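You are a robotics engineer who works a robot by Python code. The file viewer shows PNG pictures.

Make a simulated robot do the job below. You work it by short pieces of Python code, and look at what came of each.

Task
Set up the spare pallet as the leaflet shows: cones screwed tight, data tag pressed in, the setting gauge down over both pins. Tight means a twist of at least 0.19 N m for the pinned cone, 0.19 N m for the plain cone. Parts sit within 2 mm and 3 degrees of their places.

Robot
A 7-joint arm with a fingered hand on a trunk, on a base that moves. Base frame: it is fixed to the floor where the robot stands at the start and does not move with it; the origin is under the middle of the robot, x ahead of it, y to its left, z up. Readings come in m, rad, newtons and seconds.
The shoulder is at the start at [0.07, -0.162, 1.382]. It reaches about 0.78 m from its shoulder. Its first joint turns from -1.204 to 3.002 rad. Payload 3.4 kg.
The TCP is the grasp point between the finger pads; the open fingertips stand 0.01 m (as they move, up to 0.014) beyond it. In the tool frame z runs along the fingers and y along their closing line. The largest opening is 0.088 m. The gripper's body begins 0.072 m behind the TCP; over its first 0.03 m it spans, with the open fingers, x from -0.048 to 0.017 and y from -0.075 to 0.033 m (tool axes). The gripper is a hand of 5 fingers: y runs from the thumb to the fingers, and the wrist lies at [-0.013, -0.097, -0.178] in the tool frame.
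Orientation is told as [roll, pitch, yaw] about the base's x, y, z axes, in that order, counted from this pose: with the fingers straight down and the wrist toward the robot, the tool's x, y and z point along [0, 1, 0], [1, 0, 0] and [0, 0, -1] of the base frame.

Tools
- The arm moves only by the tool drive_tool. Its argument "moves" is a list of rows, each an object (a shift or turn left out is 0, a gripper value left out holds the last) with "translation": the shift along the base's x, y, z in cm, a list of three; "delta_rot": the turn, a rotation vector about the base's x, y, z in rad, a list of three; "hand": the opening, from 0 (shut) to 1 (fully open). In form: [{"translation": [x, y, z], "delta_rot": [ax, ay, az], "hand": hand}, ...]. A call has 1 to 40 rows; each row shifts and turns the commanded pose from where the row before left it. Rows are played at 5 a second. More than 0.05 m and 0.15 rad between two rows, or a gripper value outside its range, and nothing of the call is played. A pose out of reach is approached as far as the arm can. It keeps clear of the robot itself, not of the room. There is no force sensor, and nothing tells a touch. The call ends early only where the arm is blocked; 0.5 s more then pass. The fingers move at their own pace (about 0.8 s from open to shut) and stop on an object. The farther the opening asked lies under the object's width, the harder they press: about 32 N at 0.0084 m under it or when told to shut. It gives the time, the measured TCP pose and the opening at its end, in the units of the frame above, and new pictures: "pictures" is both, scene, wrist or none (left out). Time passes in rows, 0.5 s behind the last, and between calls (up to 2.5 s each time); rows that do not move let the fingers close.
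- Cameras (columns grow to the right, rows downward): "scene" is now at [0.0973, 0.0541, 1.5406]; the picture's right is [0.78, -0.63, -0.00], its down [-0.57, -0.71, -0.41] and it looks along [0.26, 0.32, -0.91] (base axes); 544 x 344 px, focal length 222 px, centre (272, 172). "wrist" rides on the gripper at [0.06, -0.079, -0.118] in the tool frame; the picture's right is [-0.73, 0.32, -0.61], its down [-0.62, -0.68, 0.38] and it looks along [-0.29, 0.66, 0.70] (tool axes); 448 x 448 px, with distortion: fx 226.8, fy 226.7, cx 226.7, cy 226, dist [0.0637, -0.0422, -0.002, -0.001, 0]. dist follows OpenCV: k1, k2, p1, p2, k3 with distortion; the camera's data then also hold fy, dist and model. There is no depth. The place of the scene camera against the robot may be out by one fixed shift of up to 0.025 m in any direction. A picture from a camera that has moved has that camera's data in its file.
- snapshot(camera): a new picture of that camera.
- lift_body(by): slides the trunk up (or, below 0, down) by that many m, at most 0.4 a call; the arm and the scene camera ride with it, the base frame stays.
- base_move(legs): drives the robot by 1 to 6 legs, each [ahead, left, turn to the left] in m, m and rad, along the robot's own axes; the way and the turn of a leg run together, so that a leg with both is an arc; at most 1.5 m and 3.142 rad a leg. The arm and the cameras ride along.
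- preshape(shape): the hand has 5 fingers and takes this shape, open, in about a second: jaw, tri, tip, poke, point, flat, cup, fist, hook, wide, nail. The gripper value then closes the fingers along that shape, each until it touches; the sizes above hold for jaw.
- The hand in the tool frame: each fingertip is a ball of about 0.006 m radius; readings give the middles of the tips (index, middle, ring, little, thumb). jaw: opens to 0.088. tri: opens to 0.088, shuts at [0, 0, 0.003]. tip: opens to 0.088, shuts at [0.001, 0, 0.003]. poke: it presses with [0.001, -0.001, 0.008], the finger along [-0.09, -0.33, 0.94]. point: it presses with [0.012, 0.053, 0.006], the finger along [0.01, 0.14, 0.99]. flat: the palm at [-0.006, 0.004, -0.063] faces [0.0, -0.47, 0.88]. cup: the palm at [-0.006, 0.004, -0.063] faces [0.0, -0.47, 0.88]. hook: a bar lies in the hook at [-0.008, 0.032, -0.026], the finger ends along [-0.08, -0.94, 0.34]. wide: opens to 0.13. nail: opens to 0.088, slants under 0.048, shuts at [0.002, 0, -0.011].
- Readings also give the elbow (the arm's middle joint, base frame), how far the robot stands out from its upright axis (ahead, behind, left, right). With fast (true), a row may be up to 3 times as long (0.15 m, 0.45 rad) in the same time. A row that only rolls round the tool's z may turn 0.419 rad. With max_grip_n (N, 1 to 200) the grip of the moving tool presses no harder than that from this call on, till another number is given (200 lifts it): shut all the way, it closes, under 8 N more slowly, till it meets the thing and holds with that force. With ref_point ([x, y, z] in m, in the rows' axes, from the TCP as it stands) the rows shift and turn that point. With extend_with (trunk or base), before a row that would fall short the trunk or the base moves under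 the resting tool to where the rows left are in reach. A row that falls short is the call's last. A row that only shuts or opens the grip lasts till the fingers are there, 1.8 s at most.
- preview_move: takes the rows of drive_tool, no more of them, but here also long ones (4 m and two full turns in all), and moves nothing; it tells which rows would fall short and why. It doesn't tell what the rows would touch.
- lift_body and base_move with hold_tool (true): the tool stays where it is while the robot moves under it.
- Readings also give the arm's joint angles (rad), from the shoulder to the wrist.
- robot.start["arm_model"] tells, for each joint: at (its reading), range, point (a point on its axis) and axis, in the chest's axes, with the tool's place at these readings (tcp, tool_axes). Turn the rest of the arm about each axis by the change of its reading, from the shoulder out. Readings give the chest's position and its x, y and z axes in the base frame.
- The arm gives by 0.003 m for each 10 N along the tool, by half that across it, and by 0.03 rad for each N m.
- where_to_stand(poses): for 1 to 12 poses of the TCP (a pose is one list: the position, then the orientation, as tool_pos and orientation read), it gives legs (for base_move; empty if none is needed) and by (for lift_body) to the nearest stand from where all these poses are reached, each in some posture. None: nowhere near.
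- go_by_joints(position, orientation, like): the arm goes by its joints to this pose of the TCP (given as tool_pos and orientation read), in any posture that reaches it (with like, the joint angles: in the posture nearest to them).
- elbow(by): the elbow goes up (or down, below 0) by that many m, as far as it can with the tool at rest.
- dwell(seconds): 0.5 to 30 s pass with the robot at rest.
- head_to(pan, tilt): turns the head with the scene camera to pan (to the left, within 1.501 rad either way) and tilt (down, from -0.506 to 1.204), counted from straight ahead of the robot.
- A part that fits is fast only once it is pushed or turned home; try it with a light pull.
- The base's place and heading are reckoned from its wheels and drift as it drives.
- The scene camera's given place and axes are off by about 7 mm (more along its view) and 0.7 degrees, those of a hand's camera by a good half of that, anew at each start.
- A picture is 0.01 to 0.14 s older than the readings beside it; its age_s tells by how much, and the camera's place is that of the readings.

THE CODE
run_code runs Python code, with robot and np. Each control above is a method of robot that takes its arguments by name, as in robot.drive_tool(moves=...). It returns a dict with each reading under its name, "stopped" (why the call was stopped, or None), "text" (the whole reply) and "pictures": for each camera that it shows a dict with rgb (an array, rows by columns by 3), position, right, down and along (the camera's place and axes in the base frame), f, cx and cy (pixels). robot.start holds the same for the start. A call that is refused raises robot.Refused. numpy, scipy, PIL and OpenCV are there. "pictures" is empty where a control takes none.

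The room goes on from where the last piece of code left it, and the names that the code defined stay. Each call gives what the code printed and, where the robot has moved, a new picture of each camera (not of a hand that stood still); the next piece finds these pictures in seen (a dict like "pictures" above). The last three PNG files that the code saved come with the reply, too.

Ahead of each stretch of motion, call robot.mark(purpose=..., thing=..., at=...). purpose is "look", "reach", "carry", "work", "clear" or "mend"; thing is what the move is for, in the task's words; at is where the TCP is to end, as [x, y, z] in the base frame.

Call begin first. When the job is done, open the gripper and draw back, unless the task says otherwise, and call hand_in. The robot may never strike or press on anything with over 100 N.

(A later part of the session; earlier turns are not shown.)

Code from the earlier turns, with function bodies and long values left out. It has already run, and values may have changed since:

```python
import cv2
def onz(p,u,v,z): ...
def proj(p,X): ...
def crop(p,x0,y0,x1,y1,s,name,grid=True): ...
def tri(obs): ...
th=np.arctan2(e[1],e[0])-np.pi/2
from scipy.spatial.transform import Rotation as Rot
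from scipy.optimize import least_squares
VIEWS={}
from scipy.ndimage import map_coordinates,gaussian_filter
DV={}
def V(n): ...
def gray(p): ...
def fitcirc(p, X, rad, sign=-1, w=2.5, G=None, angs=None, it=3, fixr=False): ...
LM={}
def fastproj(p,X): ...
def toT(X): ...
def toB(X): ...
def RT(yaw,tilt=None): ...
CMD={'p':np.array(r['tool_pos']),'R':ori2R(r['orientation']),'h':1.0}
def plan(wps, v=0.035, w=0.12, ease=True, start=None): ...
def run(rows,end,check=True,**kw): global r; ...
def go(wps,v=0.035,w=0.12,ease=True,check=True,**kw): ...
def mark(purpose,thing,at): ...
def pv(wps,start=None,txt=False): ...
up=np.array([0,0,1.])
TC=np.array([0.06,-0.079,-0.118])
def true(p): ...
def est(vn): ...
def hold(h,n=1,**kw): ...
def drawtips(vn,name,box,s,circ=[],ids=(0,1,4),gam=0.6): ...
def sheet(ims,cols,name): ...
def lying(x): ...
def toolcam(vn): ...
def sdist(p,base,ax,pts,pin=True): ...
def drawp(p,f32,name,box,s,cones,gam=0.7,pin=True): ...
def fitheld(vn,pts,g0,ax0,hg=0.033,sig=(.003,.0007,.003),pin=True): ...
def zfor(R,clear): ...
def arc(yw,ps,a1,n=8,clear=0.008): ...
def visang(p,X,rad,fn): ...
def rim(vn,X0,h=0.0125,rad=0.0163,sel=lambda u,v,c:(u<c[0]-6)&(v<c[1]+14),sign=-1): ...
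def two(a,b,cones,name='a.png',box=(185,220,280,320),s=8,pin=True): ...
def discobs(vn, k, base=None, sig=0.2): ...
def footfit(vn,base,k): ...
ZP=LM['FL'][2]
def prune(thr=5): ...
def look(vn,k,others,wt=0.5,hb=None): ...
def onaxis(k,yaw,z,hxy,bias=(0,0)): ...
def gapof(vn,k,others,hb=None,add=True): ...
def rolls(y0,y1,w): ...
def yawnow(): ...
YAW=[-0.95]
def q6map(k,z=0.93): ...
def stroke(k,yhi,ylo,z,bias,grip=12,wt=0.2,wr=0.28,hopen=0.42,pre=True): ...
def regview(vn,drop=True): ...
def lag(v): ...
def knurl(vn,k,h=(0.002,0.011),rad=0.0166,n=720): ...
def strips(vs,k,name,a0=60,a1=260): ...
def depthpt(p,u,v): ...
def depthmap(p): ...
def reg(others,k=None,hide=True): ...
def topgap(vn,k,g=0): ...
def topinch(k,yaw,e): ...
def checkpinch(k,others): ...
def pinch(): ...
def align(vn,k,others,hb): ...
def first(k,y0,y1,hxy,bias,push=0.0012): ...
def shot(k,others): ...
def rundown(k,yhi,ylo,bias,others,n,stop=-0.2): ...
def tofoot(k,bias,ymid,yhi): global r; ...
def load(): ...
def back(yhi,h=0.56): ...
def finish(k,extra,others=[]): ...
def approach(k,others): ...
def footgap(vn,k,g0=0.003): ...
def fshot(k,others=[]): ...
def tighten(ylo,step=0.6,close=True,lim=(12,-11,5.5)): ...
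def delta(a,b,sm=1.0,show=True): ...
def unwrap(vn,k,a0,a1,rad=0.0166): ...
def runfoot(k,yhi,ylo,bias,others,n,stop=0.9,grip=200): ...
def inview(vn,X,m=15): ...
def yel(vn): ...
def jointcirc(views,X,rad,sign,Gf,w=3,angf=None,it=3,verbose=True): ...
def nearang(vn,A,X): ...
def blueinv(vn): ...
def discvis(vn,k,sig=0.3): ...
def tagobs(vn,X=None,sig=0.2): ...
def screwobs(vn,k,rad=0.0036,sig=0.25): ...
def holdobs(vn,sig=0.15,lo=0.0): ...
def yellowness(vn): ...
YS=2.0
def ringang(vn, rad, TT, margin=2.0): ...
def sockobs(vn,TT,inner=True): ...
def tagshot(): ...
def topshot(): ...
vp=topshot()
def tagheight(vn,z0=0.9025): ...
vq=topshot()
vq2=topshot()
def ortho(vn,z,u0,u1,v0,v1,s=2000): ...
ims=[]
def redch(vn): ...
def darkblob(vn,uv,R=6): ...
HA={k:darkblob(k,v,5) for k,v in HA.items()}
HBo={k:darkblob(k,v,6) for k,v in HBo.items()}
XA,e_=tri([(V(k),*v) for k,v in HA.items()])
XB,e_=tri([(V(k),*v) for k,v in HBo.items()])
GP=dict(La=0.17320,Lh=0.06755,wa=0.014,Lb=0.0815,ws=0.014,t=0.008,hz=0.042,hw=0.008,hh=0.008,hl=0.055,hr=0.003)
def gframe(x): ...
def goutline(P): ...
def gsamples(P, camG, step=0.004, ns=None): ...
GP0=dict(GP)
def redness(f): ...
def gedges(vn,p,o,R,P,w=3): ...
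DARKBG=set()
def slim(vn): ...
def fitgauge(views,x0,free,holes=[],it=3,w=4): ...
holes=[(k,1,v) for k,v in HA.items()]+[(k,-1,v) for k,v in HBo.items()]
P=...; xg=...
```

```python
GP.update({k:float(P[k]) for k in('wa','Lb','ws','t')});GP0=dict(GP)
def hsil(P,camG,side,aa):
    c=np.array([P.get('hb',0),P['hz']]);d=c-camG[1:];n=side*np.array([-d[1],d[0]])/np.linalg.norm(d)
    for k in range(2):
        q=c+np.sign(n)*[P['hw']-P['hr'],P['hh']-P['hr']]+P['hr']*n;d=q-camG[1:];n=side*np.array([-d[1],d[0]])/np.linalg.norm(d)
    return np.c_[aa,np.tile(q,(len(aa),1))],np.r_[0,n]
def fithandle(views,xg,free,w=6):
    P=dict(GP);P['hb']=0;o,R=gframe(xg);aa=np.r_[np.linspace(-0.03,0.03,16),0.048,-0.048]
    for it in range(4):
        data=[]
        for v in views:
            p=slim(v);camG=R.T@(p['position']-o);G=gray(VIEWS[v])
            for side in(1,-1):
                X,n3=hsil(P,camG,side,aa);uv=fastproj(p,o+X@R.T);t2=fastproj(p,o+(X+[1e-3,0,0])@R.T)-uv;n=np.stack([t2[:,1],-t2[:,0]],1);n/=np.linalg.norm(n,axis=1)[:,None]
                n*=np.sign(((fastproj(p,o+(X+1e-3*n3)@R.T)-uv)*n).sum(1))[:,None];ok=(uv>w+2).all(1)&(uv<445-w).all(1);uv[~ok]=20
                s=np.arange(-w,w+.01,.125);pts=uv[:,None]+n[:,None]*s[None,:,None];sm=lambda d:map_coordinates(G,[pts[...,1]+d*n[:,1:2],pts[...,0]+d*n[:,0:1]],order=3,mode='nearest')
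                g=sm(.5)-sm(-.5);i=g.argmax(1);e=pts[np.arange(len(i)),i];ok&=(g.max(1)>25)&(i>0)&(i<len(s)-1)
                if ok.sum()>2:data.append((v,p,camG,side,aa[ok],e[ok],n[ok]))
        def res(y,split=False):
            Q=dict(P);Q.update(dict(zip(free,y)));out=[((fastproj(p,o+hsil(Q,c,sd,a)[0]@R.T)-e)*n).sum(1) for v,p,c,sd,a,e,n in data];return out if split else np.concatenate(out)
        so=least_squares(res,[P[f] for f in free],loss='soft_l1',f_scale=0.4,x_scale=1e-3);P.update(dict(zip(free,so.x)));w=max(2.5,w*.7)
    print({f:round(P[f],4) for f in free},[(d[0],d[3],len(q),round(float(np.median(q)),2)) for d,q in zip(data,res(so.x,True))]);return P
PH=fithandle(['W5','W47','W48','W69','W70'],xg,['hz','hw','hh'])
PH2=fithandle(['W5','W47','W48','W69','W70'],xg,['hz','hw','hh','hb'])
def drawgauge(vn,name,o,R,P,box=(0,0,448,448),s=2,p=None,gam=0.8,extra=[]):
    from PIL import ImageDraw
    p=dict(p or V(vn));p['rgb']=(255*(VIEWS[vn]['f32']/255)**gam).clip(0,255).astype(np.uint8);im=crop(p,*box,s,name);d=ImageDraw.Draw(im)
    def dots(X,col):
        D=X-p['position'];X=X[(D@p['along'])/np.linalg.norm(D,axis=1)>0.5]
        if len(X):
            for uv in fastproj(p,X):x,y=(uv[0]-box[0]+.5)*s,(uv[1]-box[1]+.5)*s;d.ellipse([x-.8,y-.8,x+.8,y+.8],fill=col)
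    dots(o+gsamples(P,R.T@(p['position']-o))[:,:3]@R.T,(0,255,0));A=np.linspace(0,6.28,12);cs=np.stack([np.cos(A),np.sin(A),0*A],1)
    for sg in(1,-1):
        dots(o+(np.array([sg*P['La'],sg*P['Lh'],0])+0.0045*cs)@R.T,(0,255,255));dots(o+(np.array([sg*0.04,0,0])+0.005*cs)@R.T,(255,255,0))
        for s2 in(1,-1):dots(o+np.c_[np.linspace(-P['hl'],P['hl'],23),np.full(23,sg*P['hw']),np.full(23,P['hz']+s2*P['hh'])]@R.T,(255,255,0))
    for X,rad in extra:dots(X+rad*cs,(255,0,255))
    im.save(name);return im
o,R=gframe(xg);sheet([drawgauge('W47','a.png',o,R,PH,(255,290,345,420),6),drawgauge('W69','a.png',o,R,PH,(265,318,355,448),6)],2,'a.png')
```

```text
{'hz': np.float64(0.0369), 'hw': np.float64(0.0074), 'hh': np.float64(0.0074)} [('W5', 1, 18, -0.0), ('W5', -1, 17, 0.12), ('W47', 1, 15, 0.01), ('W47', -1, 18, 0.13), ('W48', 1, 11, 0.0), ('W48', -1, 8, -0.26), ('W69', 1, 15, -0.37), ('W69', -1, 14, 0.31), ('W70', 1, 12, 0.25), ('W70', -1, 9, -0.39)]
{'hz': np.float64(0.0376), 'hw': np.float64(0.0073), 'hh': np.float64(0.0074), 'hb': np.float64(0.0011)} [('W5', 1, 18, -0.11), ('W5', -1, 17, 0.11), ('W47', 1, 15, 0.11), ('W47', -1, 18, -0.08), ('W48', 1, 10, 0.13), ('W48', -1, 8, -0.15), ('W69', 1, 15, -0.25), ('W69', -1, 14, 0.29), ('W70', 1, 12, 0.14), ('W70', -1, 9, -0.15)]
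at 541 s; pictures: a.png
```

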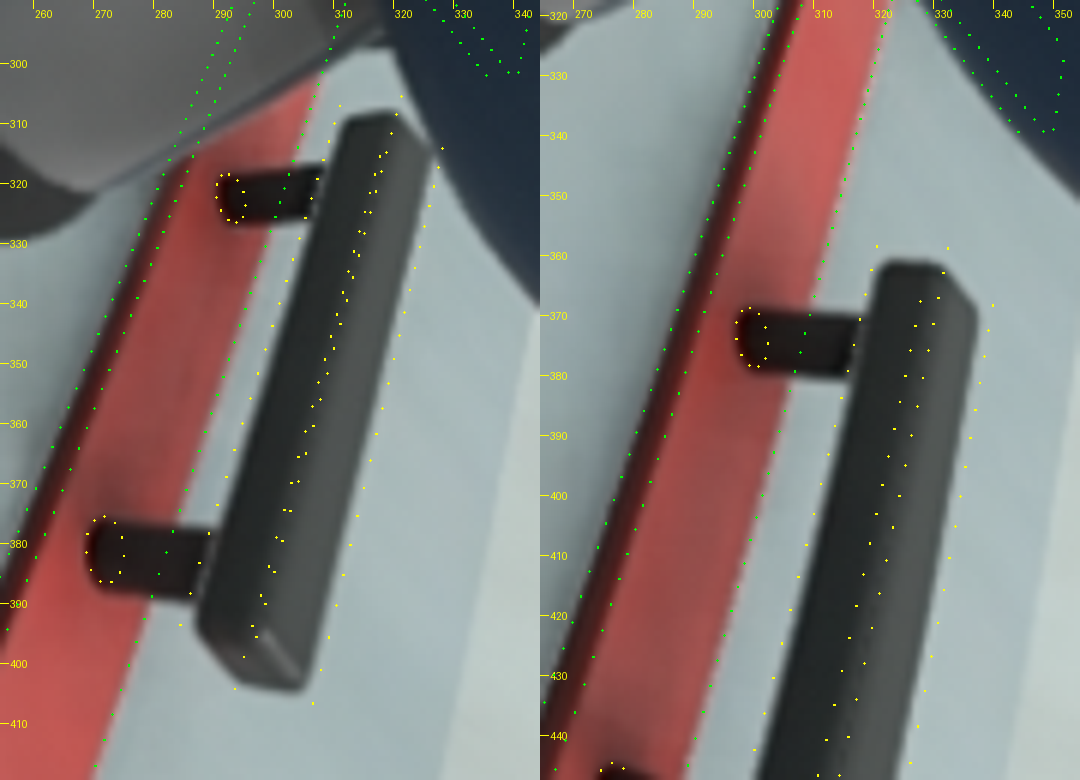

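```python
GP.update(hz=0.037,hw=0.0074,hh=0.0074,hl=0.052)
gc=np.array([xg[0],xg[1],xg[2]+0.037+0.002]);YG=-np.pi/2+xg[3]
pc_=toT((LM['FL']+LM['BR'])/2);dd=toT(LM['FL']-LM['BR']);YP=np.arctan2(dd[1],dd[0])-np.arctan2(GP['Lh'],GP['La'])-np.pi/2;print(gc,YG,pc_,YP)
pl=np.r_[pc_[:2],ZP+0.0495+0.0075+0.039]
c0=toT(CMD['p'])
for y1,y2 in((1.3,0.0),(1.0,-0.5),(1.5,0.5),(0.8,-0.8)):
    W_=[(c0+[0,0,0.06],2.0),([0.55,0.42,0.985],y1),([0.6,0.2,0.98],y2),(gc+[0,0,0.05],YG),(gc,YG),(gc+[0,0,0.125],YG),([0.66,0.25,1.03],-0.7),(pl+[0,0,0.04],YP),(pl,YP)]
    print(y1,y2,pv(W_,txt=True))
LM['gg']=toB(gc);LM['pl']=toB(pl);q6map('gg',gc[2]);q6map('gg',1.03);q6map('pl',pl[2]);del LM['gg'],LM['pl']
```

```text
[ 0.6039729  -0.00166054  0.90534911] -1.5416247971252994 [0.63696184 0.51669894 0.88733065] -0.011408739053083261
1.3 0.0 (None, 'every row is in reach\nfingertips at the last pose, as now bent (base frame): [[0.406, 0.711, 0.983], [0.41, 0.702, 1.024], [0.412, 0.688, 1.03], [0.415, 0.677, 1.036], [0.405, 0.713, 1.018]]')
1.0 -0.5 (None, 'every row is in reach\nfingertips at the last pose, as now bent (base frame): [[0.406, 0.711, 0.983], [0.41, 0.702, 1.024], [0.412, 0.688, 1.03], [0.415, 0.677, 1.036], [0.405, 0.713, 1.018]]')
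1.5 0.5 (None, 'every row is in reach\nfingertips at the last pose, as now bent (base frame): [[0.406, 0.711, 0.983], [0.41, 0.702, 1.024], [0.412, 0.688, 1.03], [0.415, 0.677, 1.036], [0.405, 0.713, 1.018]]')
0.8 -0.8 (None, 'every row is in reach\nfingertips at the last pose, as now bent (base frame): [[0.406, 0.711, 0.983], [0.41, 0.702, 1.024], [0.412, 0.688, 1.03], [0.415, 0.677, 1.036], [0.405, 0.713, 1.018]]')
gg
   yaw   -1.8  -1.5  -1.2  -0.9  -0.6  -0.3   0.0   0.3   0.6   0.9   1.2   1.5   1.8   2.1   2.4   2.7   3.0
1.10     1.47  1.33  1.16  1.00  0.88  0.88  1.03     -   far   far   far   far   far   far   far   far   far
1.14     1.39  1.24  1.07  0.88  0.74  0.72  0.85  1.14   far   far   far   far   far   far   far   far   far
1.18     1.27  1.13  0.95  0.76  0.59  0.56  0.71  1.03   far   far   far   far   far   far   far   far   far
1.22     1.10  0.98  0.81  0.61  0.43  0.40  0.62     -   far   far   far   far   far   far   far   far   far
1.26        -  0.75  0.60  0.40  0.21  0.33     -     -   far   far   far   far   far   far   far   far   far
1.30        -     -     -     -     -     -     -     -   far   far   far   far   far   far   far   far   far
gg
   yaw   -1.8  -1.5  -1.2  -0.9  -0.6  -0.3   0.0   0.3   0.6   0.9   1.2   1.5   1.8   2.1   2.4   2.7   3.0
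1.10     1.77  1.68  1.55  1.43  1.36  1.38     -     -   far   far   far   far   far   far   far   far   far
1.14     1.76  1.62  1.47  1.32  1.21  1.20  1.30  1.56   far   far   far   far   far   far   far   far   far
1.18     1.69  1.54  1.36  1.20  1.07  1.04  1.13  1.33   far   far   far   far   far   far   far   far   far
1.22     1.58  1.43  1.25  1.07  0.93  0.88  0.97  1.18   far   far   far   far   far   far   far   far   far
1.26     1.45  1.30  1.12  0.93  0.78  0.73  0.84  1.07   far   far   far   far   far   far   far   far   far
1.30     1.28  1.14  0.96  0.77  0.61  0.58  0.73  1.05   far   far   far   far   far   far   far   far   far
pl
   yaw   -1.8  -1.5  -1.2  -0.9  -0.6  -0.3   0.0   0.3   0.6   0.9   1.2   1.5   1.8   2.1   2.4   2.7   3.0
1.10     2.38  2.32  2.23  2.10  1.95  1.76  1.56  1.36  1.22  1.16  1.21  1.35  1.55  1.76  1.99  2.19  2.35
1.14     2.26  2.21  2.12  2.01  1.86  1.67  1.46  1.25  1.08  1.01  1.05  1.18  1.37  1.59  1.80  1.98  2.13
1.18     2.12  2.08  2.00  1.90  1.76  1.58  1.36  1.14  0.95  0.86  0.89  1.03  1.23  1.44  1.64  1.83  1.97
1.22     1.97  1.93  1.87  1.77  1.64  1.47  1.26  1.03  0.82  0.71  0.74  0.89  1.09  1.31  1.52  1.69  1.83
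1.26     1.81  1.77  1.72  1.63  1.51  1.35  1.14  0.91  0.68  0.55  0.59  0.76  0.98  1.20  1.41  1.58  1.71
1.30     1.63  1.59  1.54  1.47  1.36  1.21  1.01  0.78  0.54  0.38  0.44  0.65  0.89  1.13  1.34  1.51     -
at 541 s; pictures: scene, wrist
```

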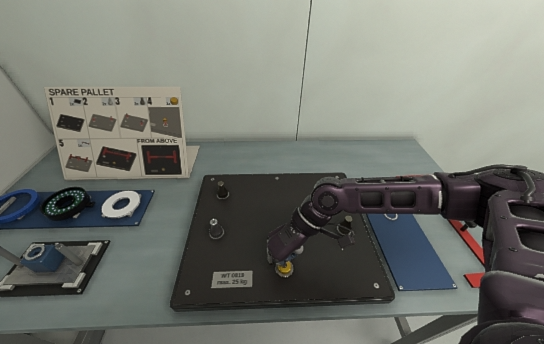

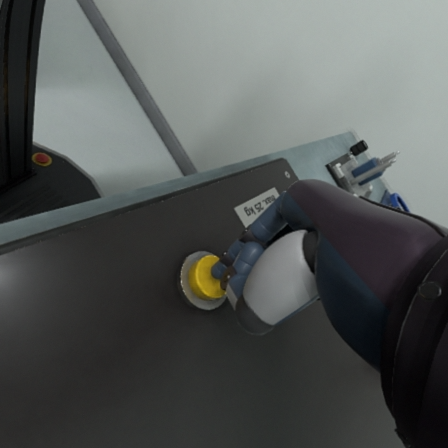

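```python
mark('clear','data tag',toT(VIEWS[vp]['cmd']))
rows,end=plan([(toT(VIEWS[vp]['cmd']),YS,None)],v=0.012)
for q in rows:q.pop('hand')
run(rows,end)
vr=topshot();tagheight(vr,0.9015)
DV[vq2]=DV[vq].copy();VIEWS[vq2]['position']=VIEWS[vq]['position'];VIEWS[vq2]['sig']=1;tagheight(vq2,0.9015)
sheet([drawp(toolcam(v),VIEWS[v]['f32'],'b.png',(160,240,235,315),9,[],gam=.6) for v in(vp,vr)],2,'b.png')
```

```text
t 541.8 p [0.4684 0.5177 0.9297] o [ 2.000e-03 -2.000e-03  2.001e+00] err mm [ 1.5 -2.1  1.7] mrad [1. 3. 1.] gap 0.0 stop None
W121 tag top z 0.902 proud mm 8.73 miss px 0.08 89 0.13 est-cmd [ 0.4 -1.   0.8]
W120 tag top z 0.9016 proud mm 8.29 miss px 0.25 88 0.1 est-cmd [-0.9  3.8 10.7]
at 542 s; pictures: scene, wrist, a.png, b.png
```

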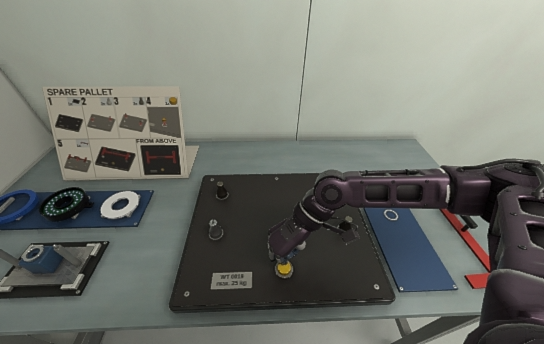

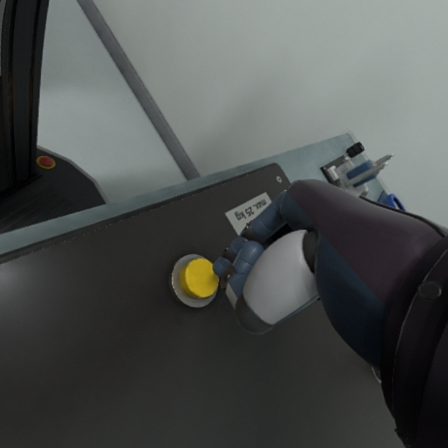

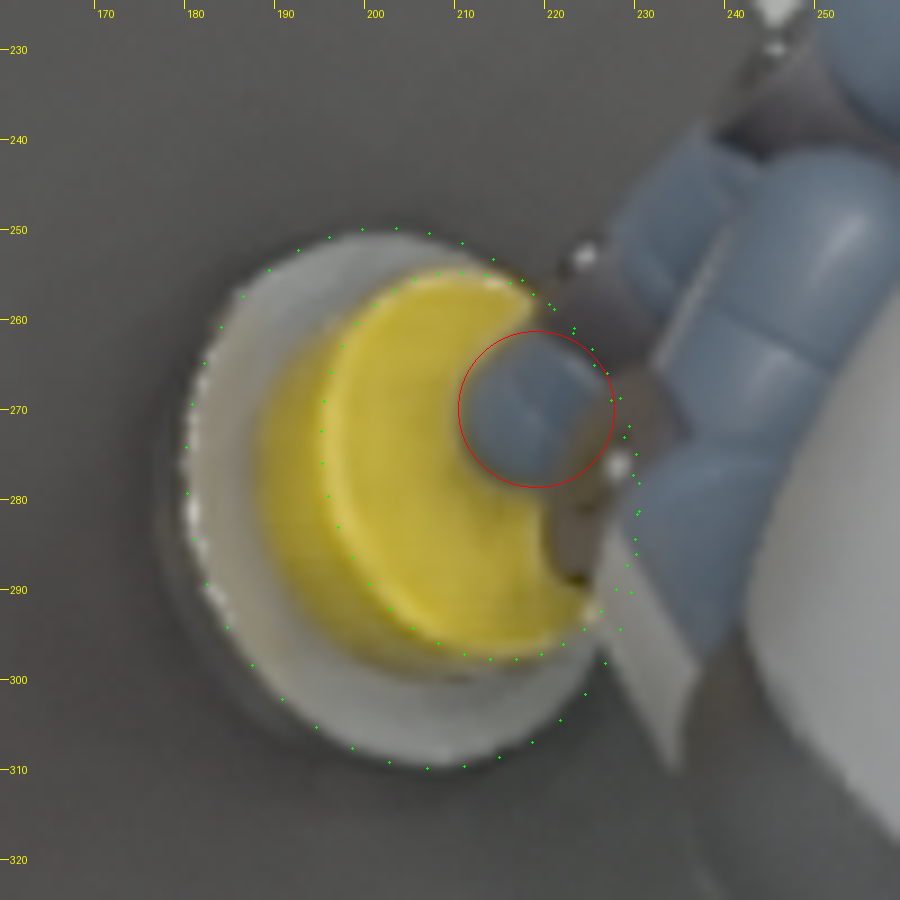

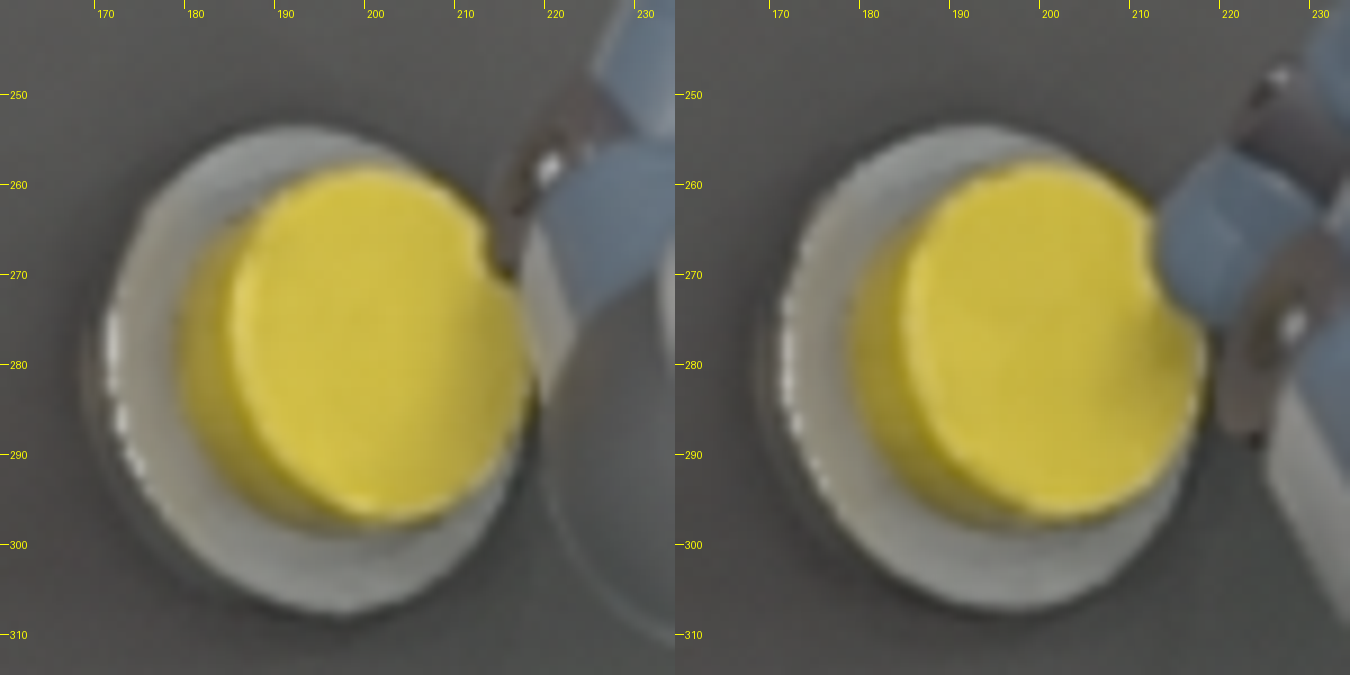

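```python
def cylpts(c,ax,r_,H,f):
    A=np.linspace(0,2*np.pi,120,endpoint=False);e1=np.cross(ax,[1,0,0.1]);e1/=np.linalg.norm(e1);e2=np.cross(ax,e1);cs=np.cos(A)[:,None]*e1+np.sin(A)[:,None]*e2;out=[]
    for b in np.linspace(0,np.pi/2,5):
        rr=r_-f+f*np.cos(b);dz=f-f*np.sin(b);out+=[c+dz*ax+rr*cs,c+(H-dz)*ax+rr*cs]
    return np.vstack(out)
def yedge(vn,c0,angs,rmin=8,rmax=34):
    f=VIEWS[vn]['f32'];G=f@[0.3,0.59,0.11];Yl=(f[...,0]+f[...,1])/2-f[...,2];out=[]
    for a in angs:
        s=np.arange(rmin,rmax,0.1);pts=c0+s[:,None]*[np.cos(a),np.sin(a)];y=map_coordinates(Yl,pts.T[::-1],order=1);i=np.argmax(y<0.45*np.median(y[:40]))
        g=map_coordinates(G,pts.T[::-1],order=3);d=g[:-10]-g[10:];lo,hi=max(0,i-30),min(len(d),i+20);j=lo+np.argmax(d[lo:hi])
        if d[j]>10:out.append(pts[j+5])
    return np.array(out)
def fitcyl(vn,angs,f=0.001,z=-0.002):
    p={k:x for k,x in toolcam(vn).items() if k not in('rgb','f32')};E=yedge(vn,np.array([218.,269.]),angs)
    def res(y):
        H_=cv2.convexHull((fastproj(p,cylpts(np.r_[y[:2],z],np.array([0,0,1.]),y[2],y[3],f))*64).astype(np.float32))
        return np.array([cv2.pointPolygonTest(H_,(float(a*64),float(b*64)),True)/64 for a,b in E])
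    so=least_squares(res,[0.001,0,0.015,0.015],loss='soft_l1',f_scale=0.2,x_scale=1e-3,diff_step=None,jac=lambda y:np.stack([(res(y+2e-5*k)-res(y-2e-5*k))/4e-5 for k in np.eye(4)],1))
    print(vn,'f',f,(so.x*1e3).round(2),len(E),np.median(np.abs(so.fun)).round(2))
for f_ in(0.0005,0.001,0.0015):
    fitcyl('W115',np.radians(np.r_[np.arange(140,200,3),np.arange(250,275,3),np.arange(330,390,3)]),f_);fitcyl('W114',np.radians(np.r_[np.arange(140,195,3),np.arange(235,275,3)]),f_)
# bore floor and ring foot in W108
p=V('W108');fo=fitcirc(p,LM['sock'],0.0212,w=3);fi=fitcirc(p,fo['X'],0.015,sign=1,w=2);print(toT(fo['X']),fo['r'],toT(fi['X']),fi['r'])
drawtips('W108','a.png',(50,2,122,68),13,circ=[(fo['X'],fo['r']),(fi['X'],fi['r']),(fi['X']-0.006*up,fi['r']),(fo['X']-0.006*up,fo['r'])],ids=(0,),gam=.45)
```

```text
W115 f 0.0005 [ 1.38 -0.42 15.12 14.07] 49 0.09
W114 f 0.0005 [-0.58  0.64 15.28 16.29] 33 0.09
W115 f 0.001 [ 1.23 -0.24 15.19 14.69] 49 0.09
W114 f 0.001 [-0.83  0.98 15.33 17.22] 33 0.09
W115 f 0.0015 [ 1.09 -0.07 15.27 15.28] 49 0.09
W114 f 0.0015 [-1.07  1.32 15.38 18.15] 33 0.09
[0.46729643 0.51675373 0.89328531] 0.020877091401313295 [0.46729579 0.5167034  0.89328531] 0.014957339992111206
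at 542 s; pictures: a.png
```

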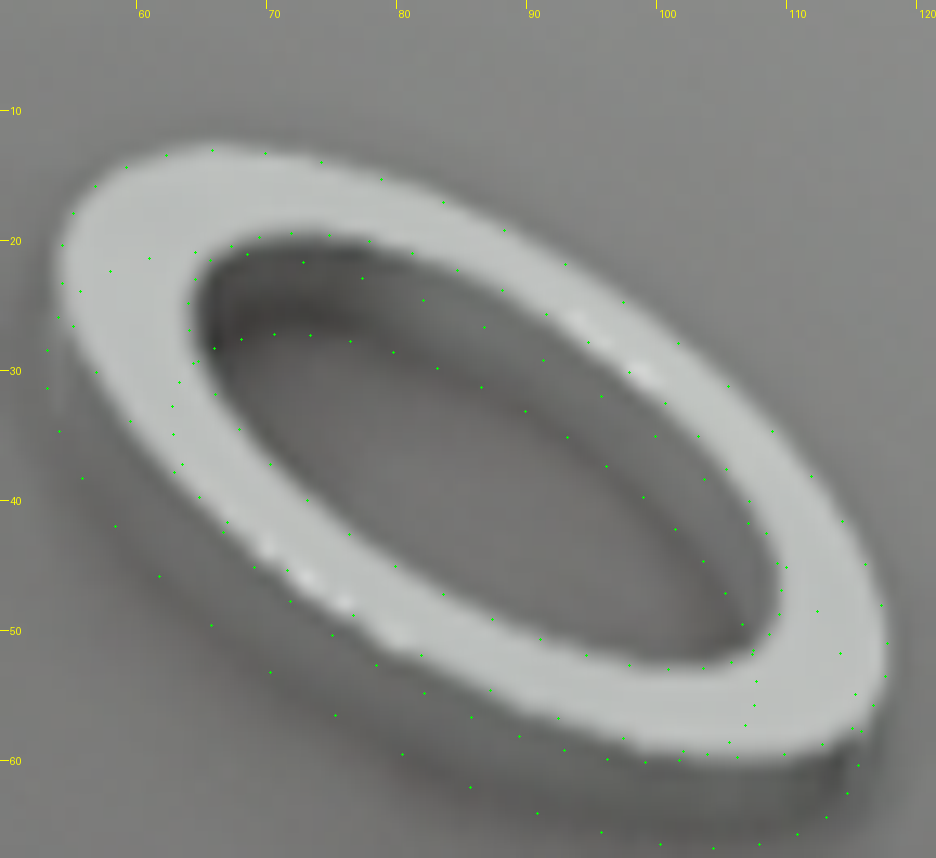

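```python
tgp=toT(np.r_[LM['sock'][:2],0.9026]-RT(YS)@[-0.001,0,0])-[0.0003,-0.0008,0]
mark('work','data tag',tgp)
r=robot.preshape(shape='jaw');CMD['h']=1.0
go([(tgp+[0,0,0.008],YS,0.62),(tgp,YS,0.55)],v=0.01)
print(r['fingertips'])
run([{'hand':0.0}],{'h':0.0},check=False,max_grip_n=4);print(r['fingertips'])
va=topshot()
go([(tgp+[0,0,0.004],YS,None)],v=0.0015);print(r['fingertips'])
vb=topshot()
sheet([drawp(toolcam(v),VIEWS[v]['f32'],'b.png',(175,225,265,320),7,[],gam=.6) for v in(va,vb)],2,'b.png')
delta(va,vb)
```

```text
t 544.0 p [0.4657 0.5171 0.9048] o [ 1.e-03 -1.e-03  2.e+00] err mm [ 0.5 -1.7  2.2] mrad [0. 1. 0.] gap 0.0545 stop None
[[0.0056, 0.0336, 0.004], [-0.0091, 0.0317, 0.0041], [-0.0233, 0.0305, -0.0001], [-0.0365, 0.0313, -0.0102], [0.0, -0.0321, 0.0032]]
t 545.7 p [0.4658 0.5171 0.9049] o [-1.e-03 -1.e-03  2.e+00] err mm [ 0.6 -1.7  2.3] mrad [ 1. -0.  0.] gap 0.0222 stop None
[[0.0045, 0.0183, 0.0039], [-0.0094, 0.0162, 0.0036], [-0.0225, 0.0107, 0.0007], [-0.0362, 0.0129, -0.0098], [0.0001, -0.0195, 0.0029]]
t 547.0 p [0.4661 0.5167 0.9077] o [1.e-03 1.e-03 2.e+00] err mm [ 0.9 -2.1  1.1] mrad [-1.  0.  0.] gap 0.0224 stop None
[[0.0048, 0.0188, 0.0037], [-0.0104, 0.0171, 0.0035], [-0.0225, 0.0107, 0.0007], [-0.0362, 0.0129, -0.0098], [0.0008, -0.0193, 0.0035]]
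W122 -> W123 shift in tool mm [ 0.1  -0.74 -2.23] turn mrad (table axes) [-1.04  1.86 -0.42] sd [0.02 0.08 0.07 0.06 0.12 0.04] n 23160 rms 0.0081
at 547 s; pictures: scene, wrist, b.png
```

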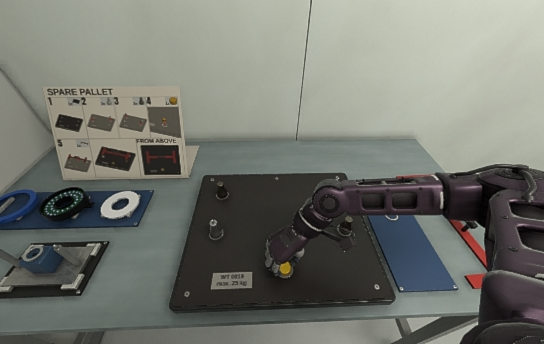

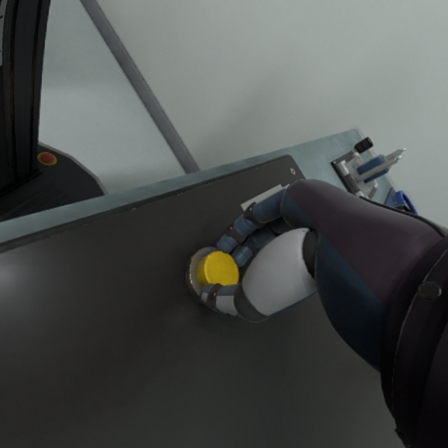

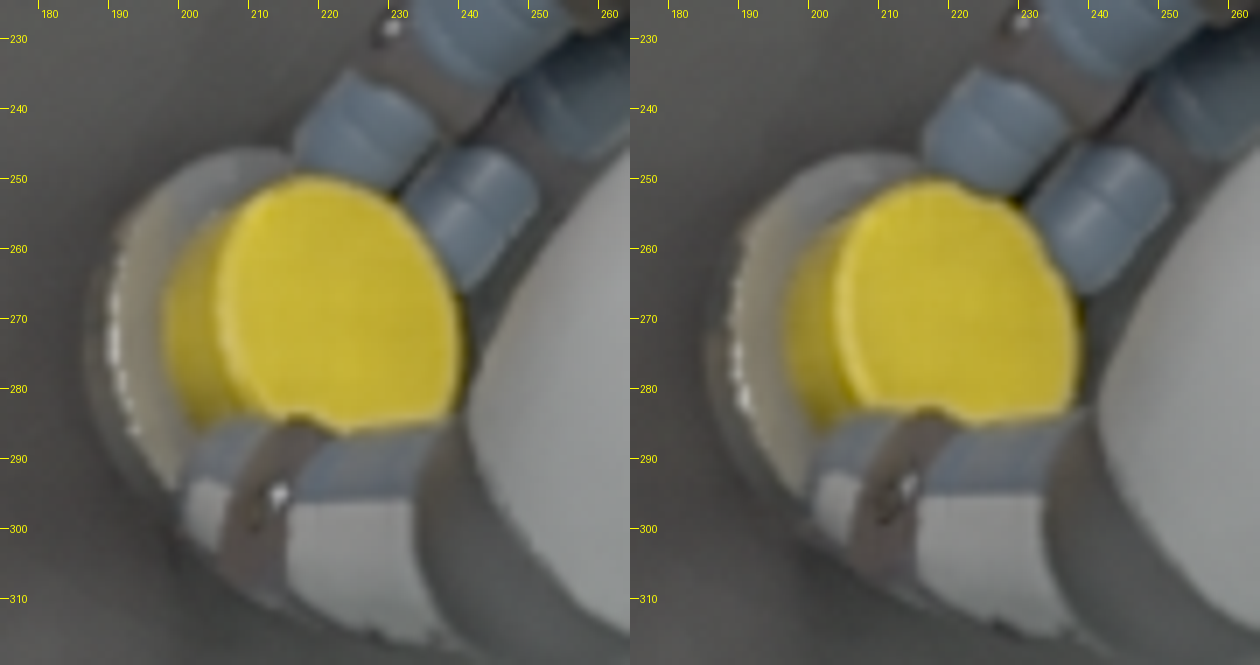

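```python
c0=toT(CMD['p']);gcc=gc+toT(RT(YG)@[0.005,0,0])
mark('reach','setting gauge',gcc)
hold(0.55)
res=go([(c0+[0,0,0.02],2.0,0.6),(c0+[0.02,-0.025,0.06],1.75,0.6),([0.55,0.40,0.985],0.95,0.6),([0.6,0.19,0.98],-0.45,0.6),(gcc+[0,0.02,0.055],YG+0.2,0.6),(gcc+[0,0,0.035],YG,0.6)],v=0.032,w=0.142)
if res:
    YAW[0]=YG;vga=topshot();print(r['joint angles'],r['elbow'],r['fingertips'])
    o,R=gframe(xg);drawgauge(vga,'a.png',o,R,GP)
```

```text
t 548.2 p [0.4647 0.5163 0.9083] o [-1.e-03 -1.e-03  2.e+00] err mm [-0.5 -2.5  1.7] mrad [ 1. -0.  0.] gap 0.0493 stop None
t 554.2 p [ 0.6092 -0.0036  0.9403] o [-0.006  0.006 -1.545] err mm [ 0.3 -2.1 -0. ] mrad [ 6.  6. -3.] gap 0.0537 stop None
[1.161, 1.573, -1.59, 1.178, 1.052, -1.216, 1.752] [0.2802, 0.2563, 1.2176] [[0.0051, 0.0327, 0.0029], [-0.0096, 0.0317, 0.0046], [-0.0231, 0.0336, 0.0003], [-0.036, 0.0341, -0.0102], [0.0, -0.0325, 0.0026]]
at 554 s; pictures: scene, wrist, a.png
```

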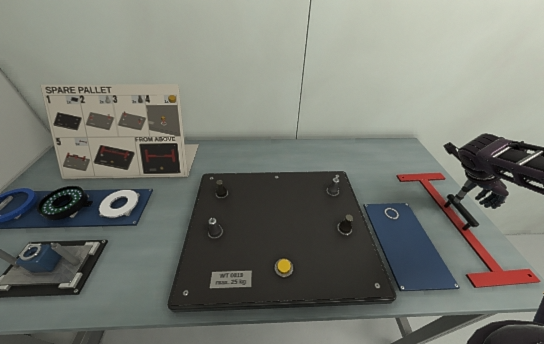

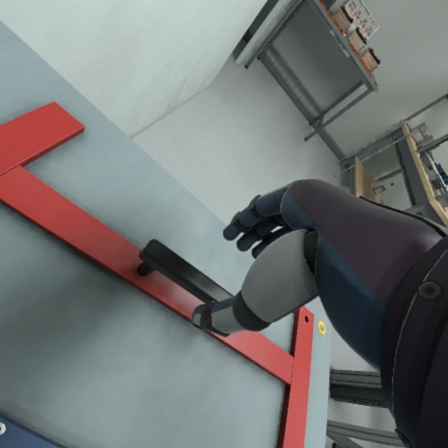

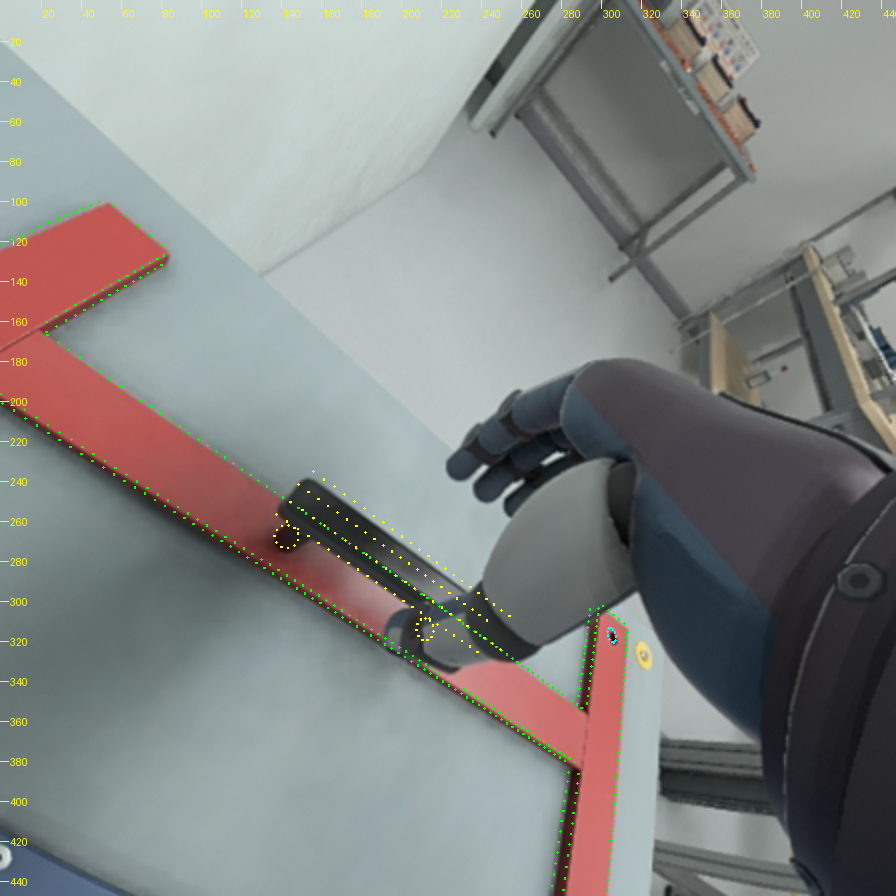

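```python
def gpose(vn,o,R,holes=[],it=3,w=4,cam=None,prior=None,P=None):
    # 6-dof gauge pose in the frame of cam (default: tool frame)
    P=P or GP;p=cam or {k:x for k,x in toolcam(vn).items() if k not in('rgb','f32')}
    for k in range(it):
        E=gedges(vn,p,o,R,P,w);S_=gsamples(P,E['camG'])[E['idx']]
        def res(y):
            Rn=R@Rot.from_rotvec(y[3:]*1e-3).as_matrix();on=o+y[:3]*1e-3
            out=[((fastproj(p,on+S_[:,:3]@Rn.T)-E['e'])*E['n']).sum(1)]
            for sg,uv in holes:out.append(3*(fastproj(p,(on+Rn@[sg*P['La'],sg*P['Lh'],0])[None])[0]-uv))
            if prior:out.append(prior(on,Rn))
            return np.concatenate(out)
        so=least_squares(res,np.zeros(6),loss='soft_l1',f_scale=0.4);o=o+so.x[:3]*1e-3;R=R@Rot.from_rotvec(so.x[3:]*1e-3).as_matrix();w=max(2,w*.7)
    return o,R,len(S_),float(np.median(np.abs(so.fun)))
RN=np.array([[1,0,0],[0,-1,0],[0,0,-1.]])   # gauge axes in the tool frame when held square
def show(o,R,*a):print('gauge in tool mm',(o*1e3).round(1),'turn mrad',(Rot.from_matrix(R@RN.T).as_rotvec()*1e3).round(1),*a)
x,Rt=est(vga);o,R=gframe(xg);ot,Rg=Rt.T@(o-x),Rt.T@R;show(ot,Rg)
hb_=darkblob(vga,(306,319),5);print(hb_)
ot,Rg,n,rm=gpose(vga,ot,Rg,[(-1,hb_)]);show(ot,Rg,n,rm)
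# put the view on the gauge
Rt2=R@Rg.T;x2=o-Rt2@ot;print('est-cmd',toT(x2-CMD['p'])*1e3,toT(Rot.from_matrix(Rt2@CMD['R'].T).as_rotvec())*1e3)
dR=Rt2@true(VIEWS[vga])[1].T;DV[vga]=np.r_[x2+Rt2@TC-np.array(VIEWS[vga]['position']),Rot.from_matrix(dR).as_rotvec()];print(est(vga)[0]-x2)
PH=fithandle(['W5','W47','W69',vga],xg,['hz','hw','hh'])
PH2=fithandle(['W5','W47','W69',vga],xg,['hz','hw','hh','hb'])
drawgauge(vga,'a.png',o,R,PH,(115,215,265,345),7)
```

```text
gauge in tool mm [-4.8 -0.3 73.9] turn mrad [-4.8  6.6 -4.9]
[306.21716059 318.7744281 ]
gauge in tool mm [-5.7 -1.7 73.4] turn mrad [-0.3  6.8 -2.8] 255 0.1353374063951232
est-cmd [ 1.21357453 -1.73398622 -0.68597492] [ 0.11084951  6.80639928 -2.84749687]
[0. 0. 0.]
{'hz': np.float64(0.0366), 'hw': np.float64(0.0074), 'hh': np.float64(0.0074)} [('W5', 1, 18, 0.18), ('W5', -1, 17, -0.12), ('W47', 1, 15, 0.12), ('W47', -1, 18, -0.12), ('W69', 1, 15, -0.13), ('W69', -1, 14, 0.07), ('W124', 1, 11, -0.25), ('W124', -1, 17, 0.13)]
{'hz': np.float64(0.0369), 'hw': np.float64(0.0074), 'hh': np.float64(0.0074), 'hb': np.float64(0.0003)} [('W5', 1, 18, 0.13), ('W5', -1, 17, -0.0), ('W47', 1, 15, 0.13), ('W47', -1, 18, -0.12), ('W69', 1, 15, -0.24), ('W69', -1, 14, 0.13), ('W124', 1, 11, 0.02), ('W124', -1, 17, 0.03)]
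at 554 s; pictures: a.png
```

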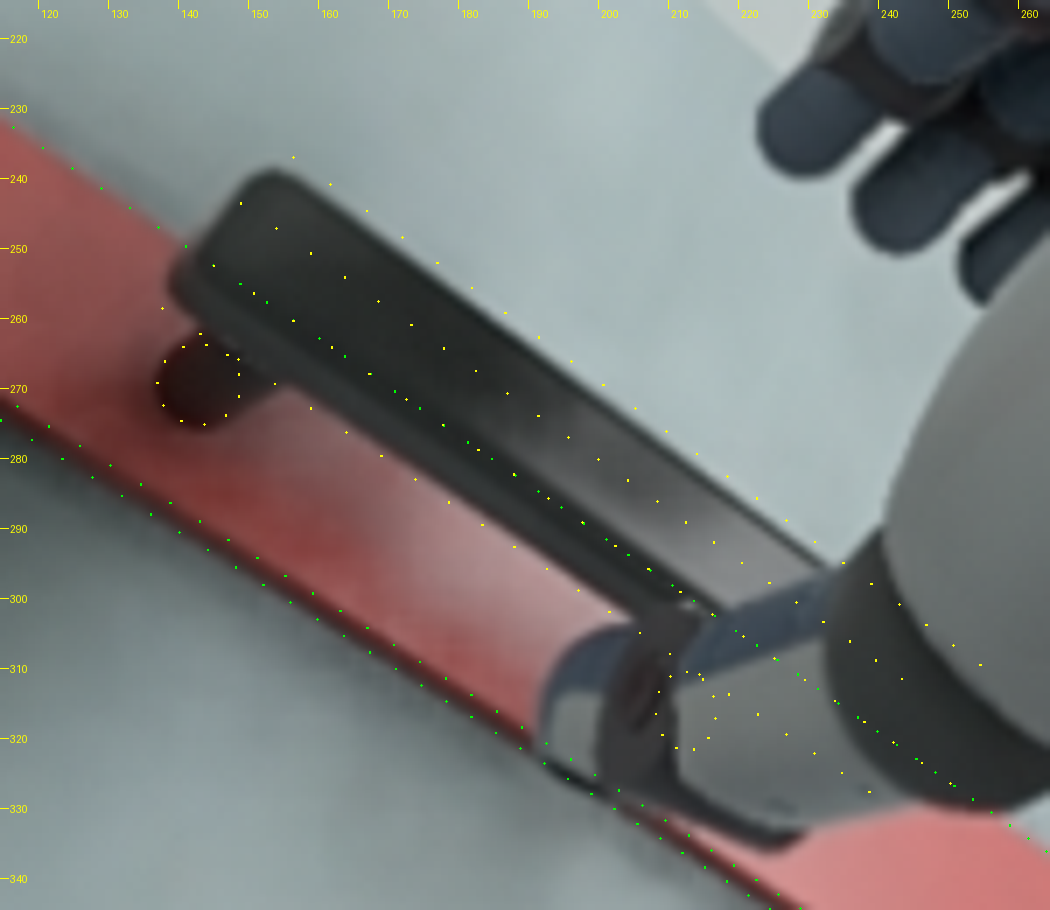

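```python
c0=toT(CMD['p']);tg=c0+toT(RT(YG)@[-0.0007,-0.0012,0.0352])
go([(tg,YG,0.45)],v=0.012);print(r['fingertips'])
v1=topshot();o1,R1,n,rm=gpose(v1,ot-[-0.0007,-0.0012,0.035],Rg);show(o1,R1,n,rm)
if abs(o1[2]-0.0387)<0.002:
    run([{'hand':0.0}],{'h':0.0},check=False,max_grip_n=20);print(r['fingertips'])
    v2=topshot();o2,R2,n,rm=gpose(v2,o1,R1,w=6,it=4);show(o2,R2,n,rm)
    drawgauge(v2,'a.png',o2,R2,GP,p=toolcam(v2))
```

```text
t 555.5 p [ 0.61   -0.0025  0.905 ] o [-0.006  0.003 -1.544] err mm [ 1.8 -2.2 -0.1] mrad [ 3.  6. -2.] gap 0.0383 stop None
[[0.0047, 0.0256, 0.0027], [-0.01, 0.0283, 0.0025], [-0.0229, 0.0264, -0.0006], [-0.036, 0.0277, -0.0104], [0.0008, -0.0232, 0.0024]]
gauge in tool mm [-4.7 -0.3 38.4] turn mrad [-4.4  2.9  0.4] 237 0.14587236076779933
t 557.0 p [ 0.6098 -0.0029  0.9052] o [-0.006  0.003 -1.542] err mm [ 1.6 -2.5  0.1] mrad [ 3.  6. -0.] gap 0.0121 stop None
[[0.0062, 0.0101, 0.0034], [-0.0094, 0.0102, 0.0019], [-0.0235, 0.0097, 0.0014], [-0.0359, 0.007, -0.0105], [0.0, -0.0135, 0.0013]]
gauge in tool mm [-4.6 -1.7 38.6] turn mrad [-2.8  3.8  1.9] 247 0.1830250437879184
at 557 s; pictures: scene, wrist, a.png
```

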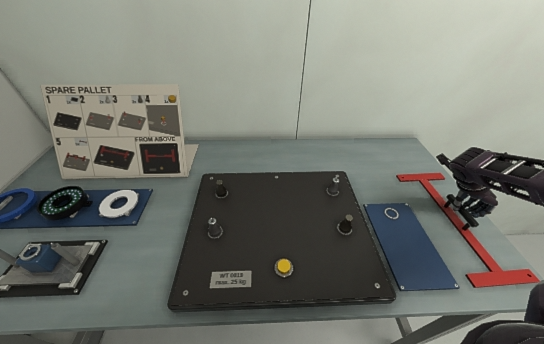

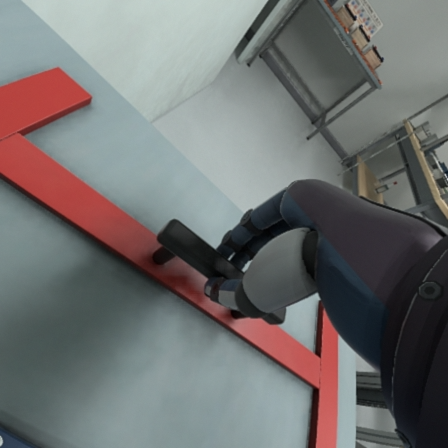

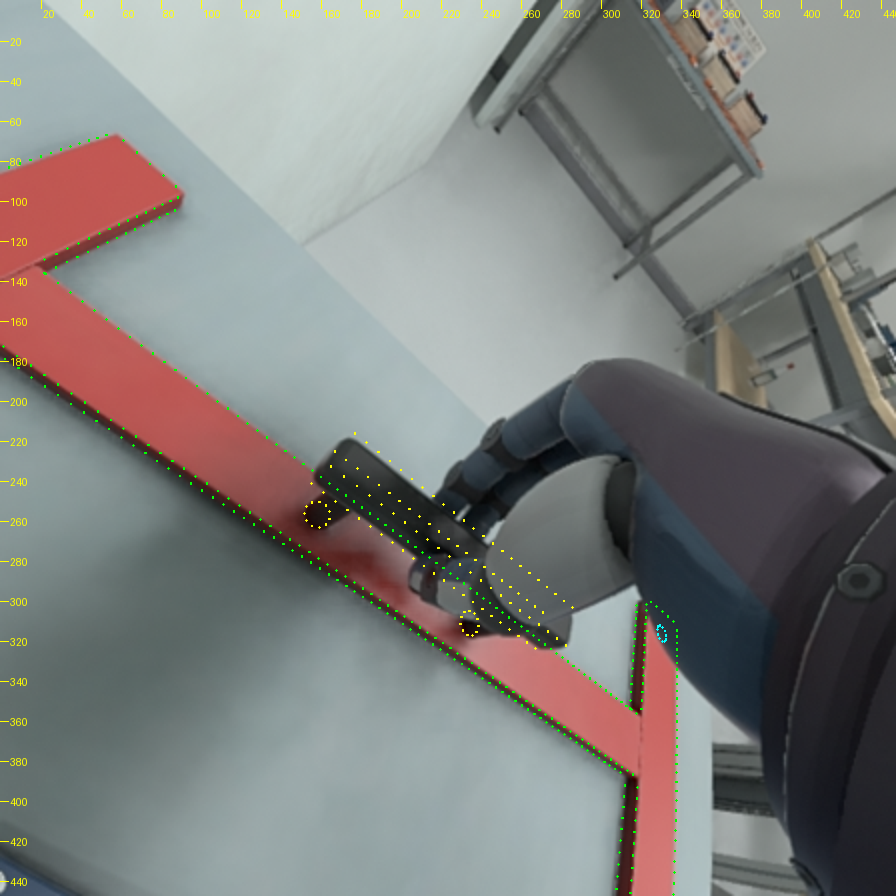

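```python
c0=toT(CMD['p']);mark('carry','setting gauge',pl)
go([(c0+[0,0,0.02],YG,None)],v=0.006);print(r['fingertips'])
v3=topshot();o3,R3_,n,rm=gpose(v3,o2,R2,w=7,it=5);show(o3,R3_,n,rm)
drawgauge(v3,'a.png',o3,R3_,GP,p=toolcam(v3))
```

```text
t 558.5 p [ 0.6102 -0.0031  0.9259] o [-0.006  0.003 -1.544] err mm [ 1.9 -2.8  0.8] mrad [ 3.  6. -2.] gap 0.0087 stop None
[[0.0065, 0.0111, 0.004], [-0.0094, 0.0102, 0.0019], [-0.0231, 0.0074, 0.0], [-0.035, 0.0047, -0.0102], [0.002, -0.0127, 0.0016]]
gauge in tool mm [-1.7 -2.3 39.7] turn mrad [ 37.1  29.  161.3] 196 0.2554910964052349
at 558 s; pictures: scene, wrist, a.png
```

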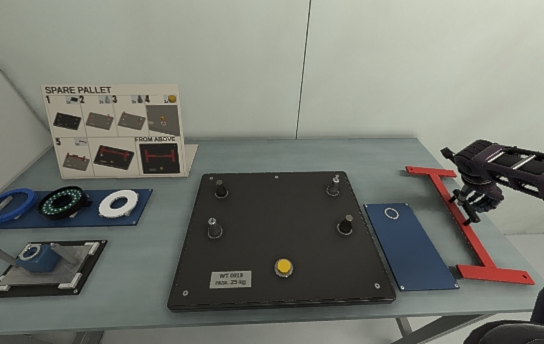

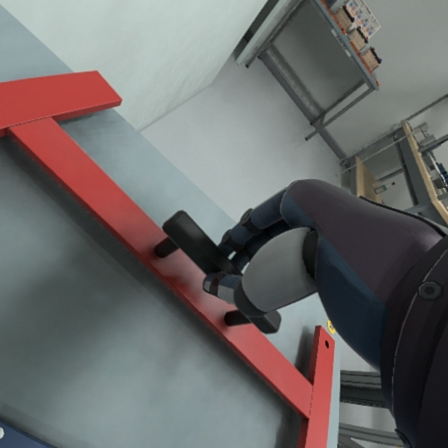

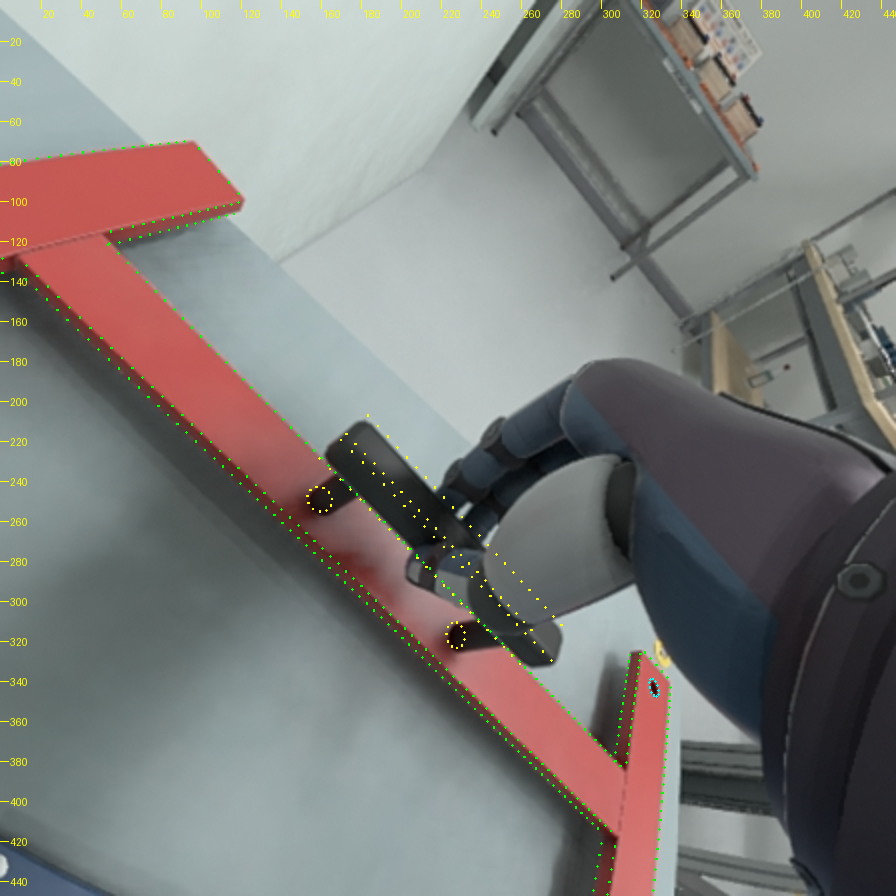

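```python
v3b=topshot();o3b,R3b,n,rm=gpose(v3b,o3,R3_,w=3,it=3,holes=[(-1,darkblob(v3b,(327,344),5))]);show(o3b,R3b,n,rm)
RGD=Rot.from_rotvec([0,0,th+np.pi/2+YP]).as_matrix();OGD=toB(np.r_[pc_[:2],ZP+0.0495+GP['t']])
def toolfor(o_t,R_t,dz):
    Rt=RGD@R_t.T;return toT(OGD+dz*up-Rt@o_t),Rt
hp,hR=toolfor(o3b,R3b,0.026);print(hp,toT(Rot.from_matrix(hR@RT(0).T).as_rotvec()))
tilt=Rot.from_matrix(RT(0.15).T@hR).as_rotvec();print(tilt)
c0=toT(CMD['p'])
W_=[(c0+[0,0.008,0.05],RT(YG+0.03,tilt*0.3),None),([0.622,0.1,1.022],RT(-1.25,tilt*0.7),None),([0.64,0.3,1.035],RT(-0.5,tilt),None),(hp+[0,-0.03,0.012],RT(0.09,tilt),None),(hp,hR,None)]
res=go(W_,v=0.02,w=0.065)
if res:
    print(r['fingertips'],r['joint angles'],r['elbow']);v4=topshot();DARKBG.add(v4)
    drawgauge(v4,'a.png',o3b,R3b,GP,p=toolcam(v4))
```

```text
gauge in tool mm [-1.9 -2.4 39.6] turn mrad [ 37.7  30.1 161. ] 197 0.25471963516178403
[0.63750543 0.51997166 1.00893607] [-0.03028373 -0.03754863  0.14955327]
[-0.03514114 -0.03298134  0.00041768]
t 566.1 p [0.6396 0.5179 1.0104] o [-0.036 -0.034  0.153] err mm [ 2.1 -2.1  1.5] mrad [-3.  1.  3.] gap 0.0075 stop None
[[0.0062, 0.0094, 0.0036], [-0.0085, 0.0088, 0.0038], [-0.023, 0.0081, 0.0002], [-0.035, 0.0047, -0.0102], [0.0, -0.0125, 0.0018]] [1.396, 1.033, -1.642, 2.08, 0.696, -1.307, 1.422] [0.3523, 0.402, 1.2287]
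at 566 s; pictures: scene, wrist, a.png
```

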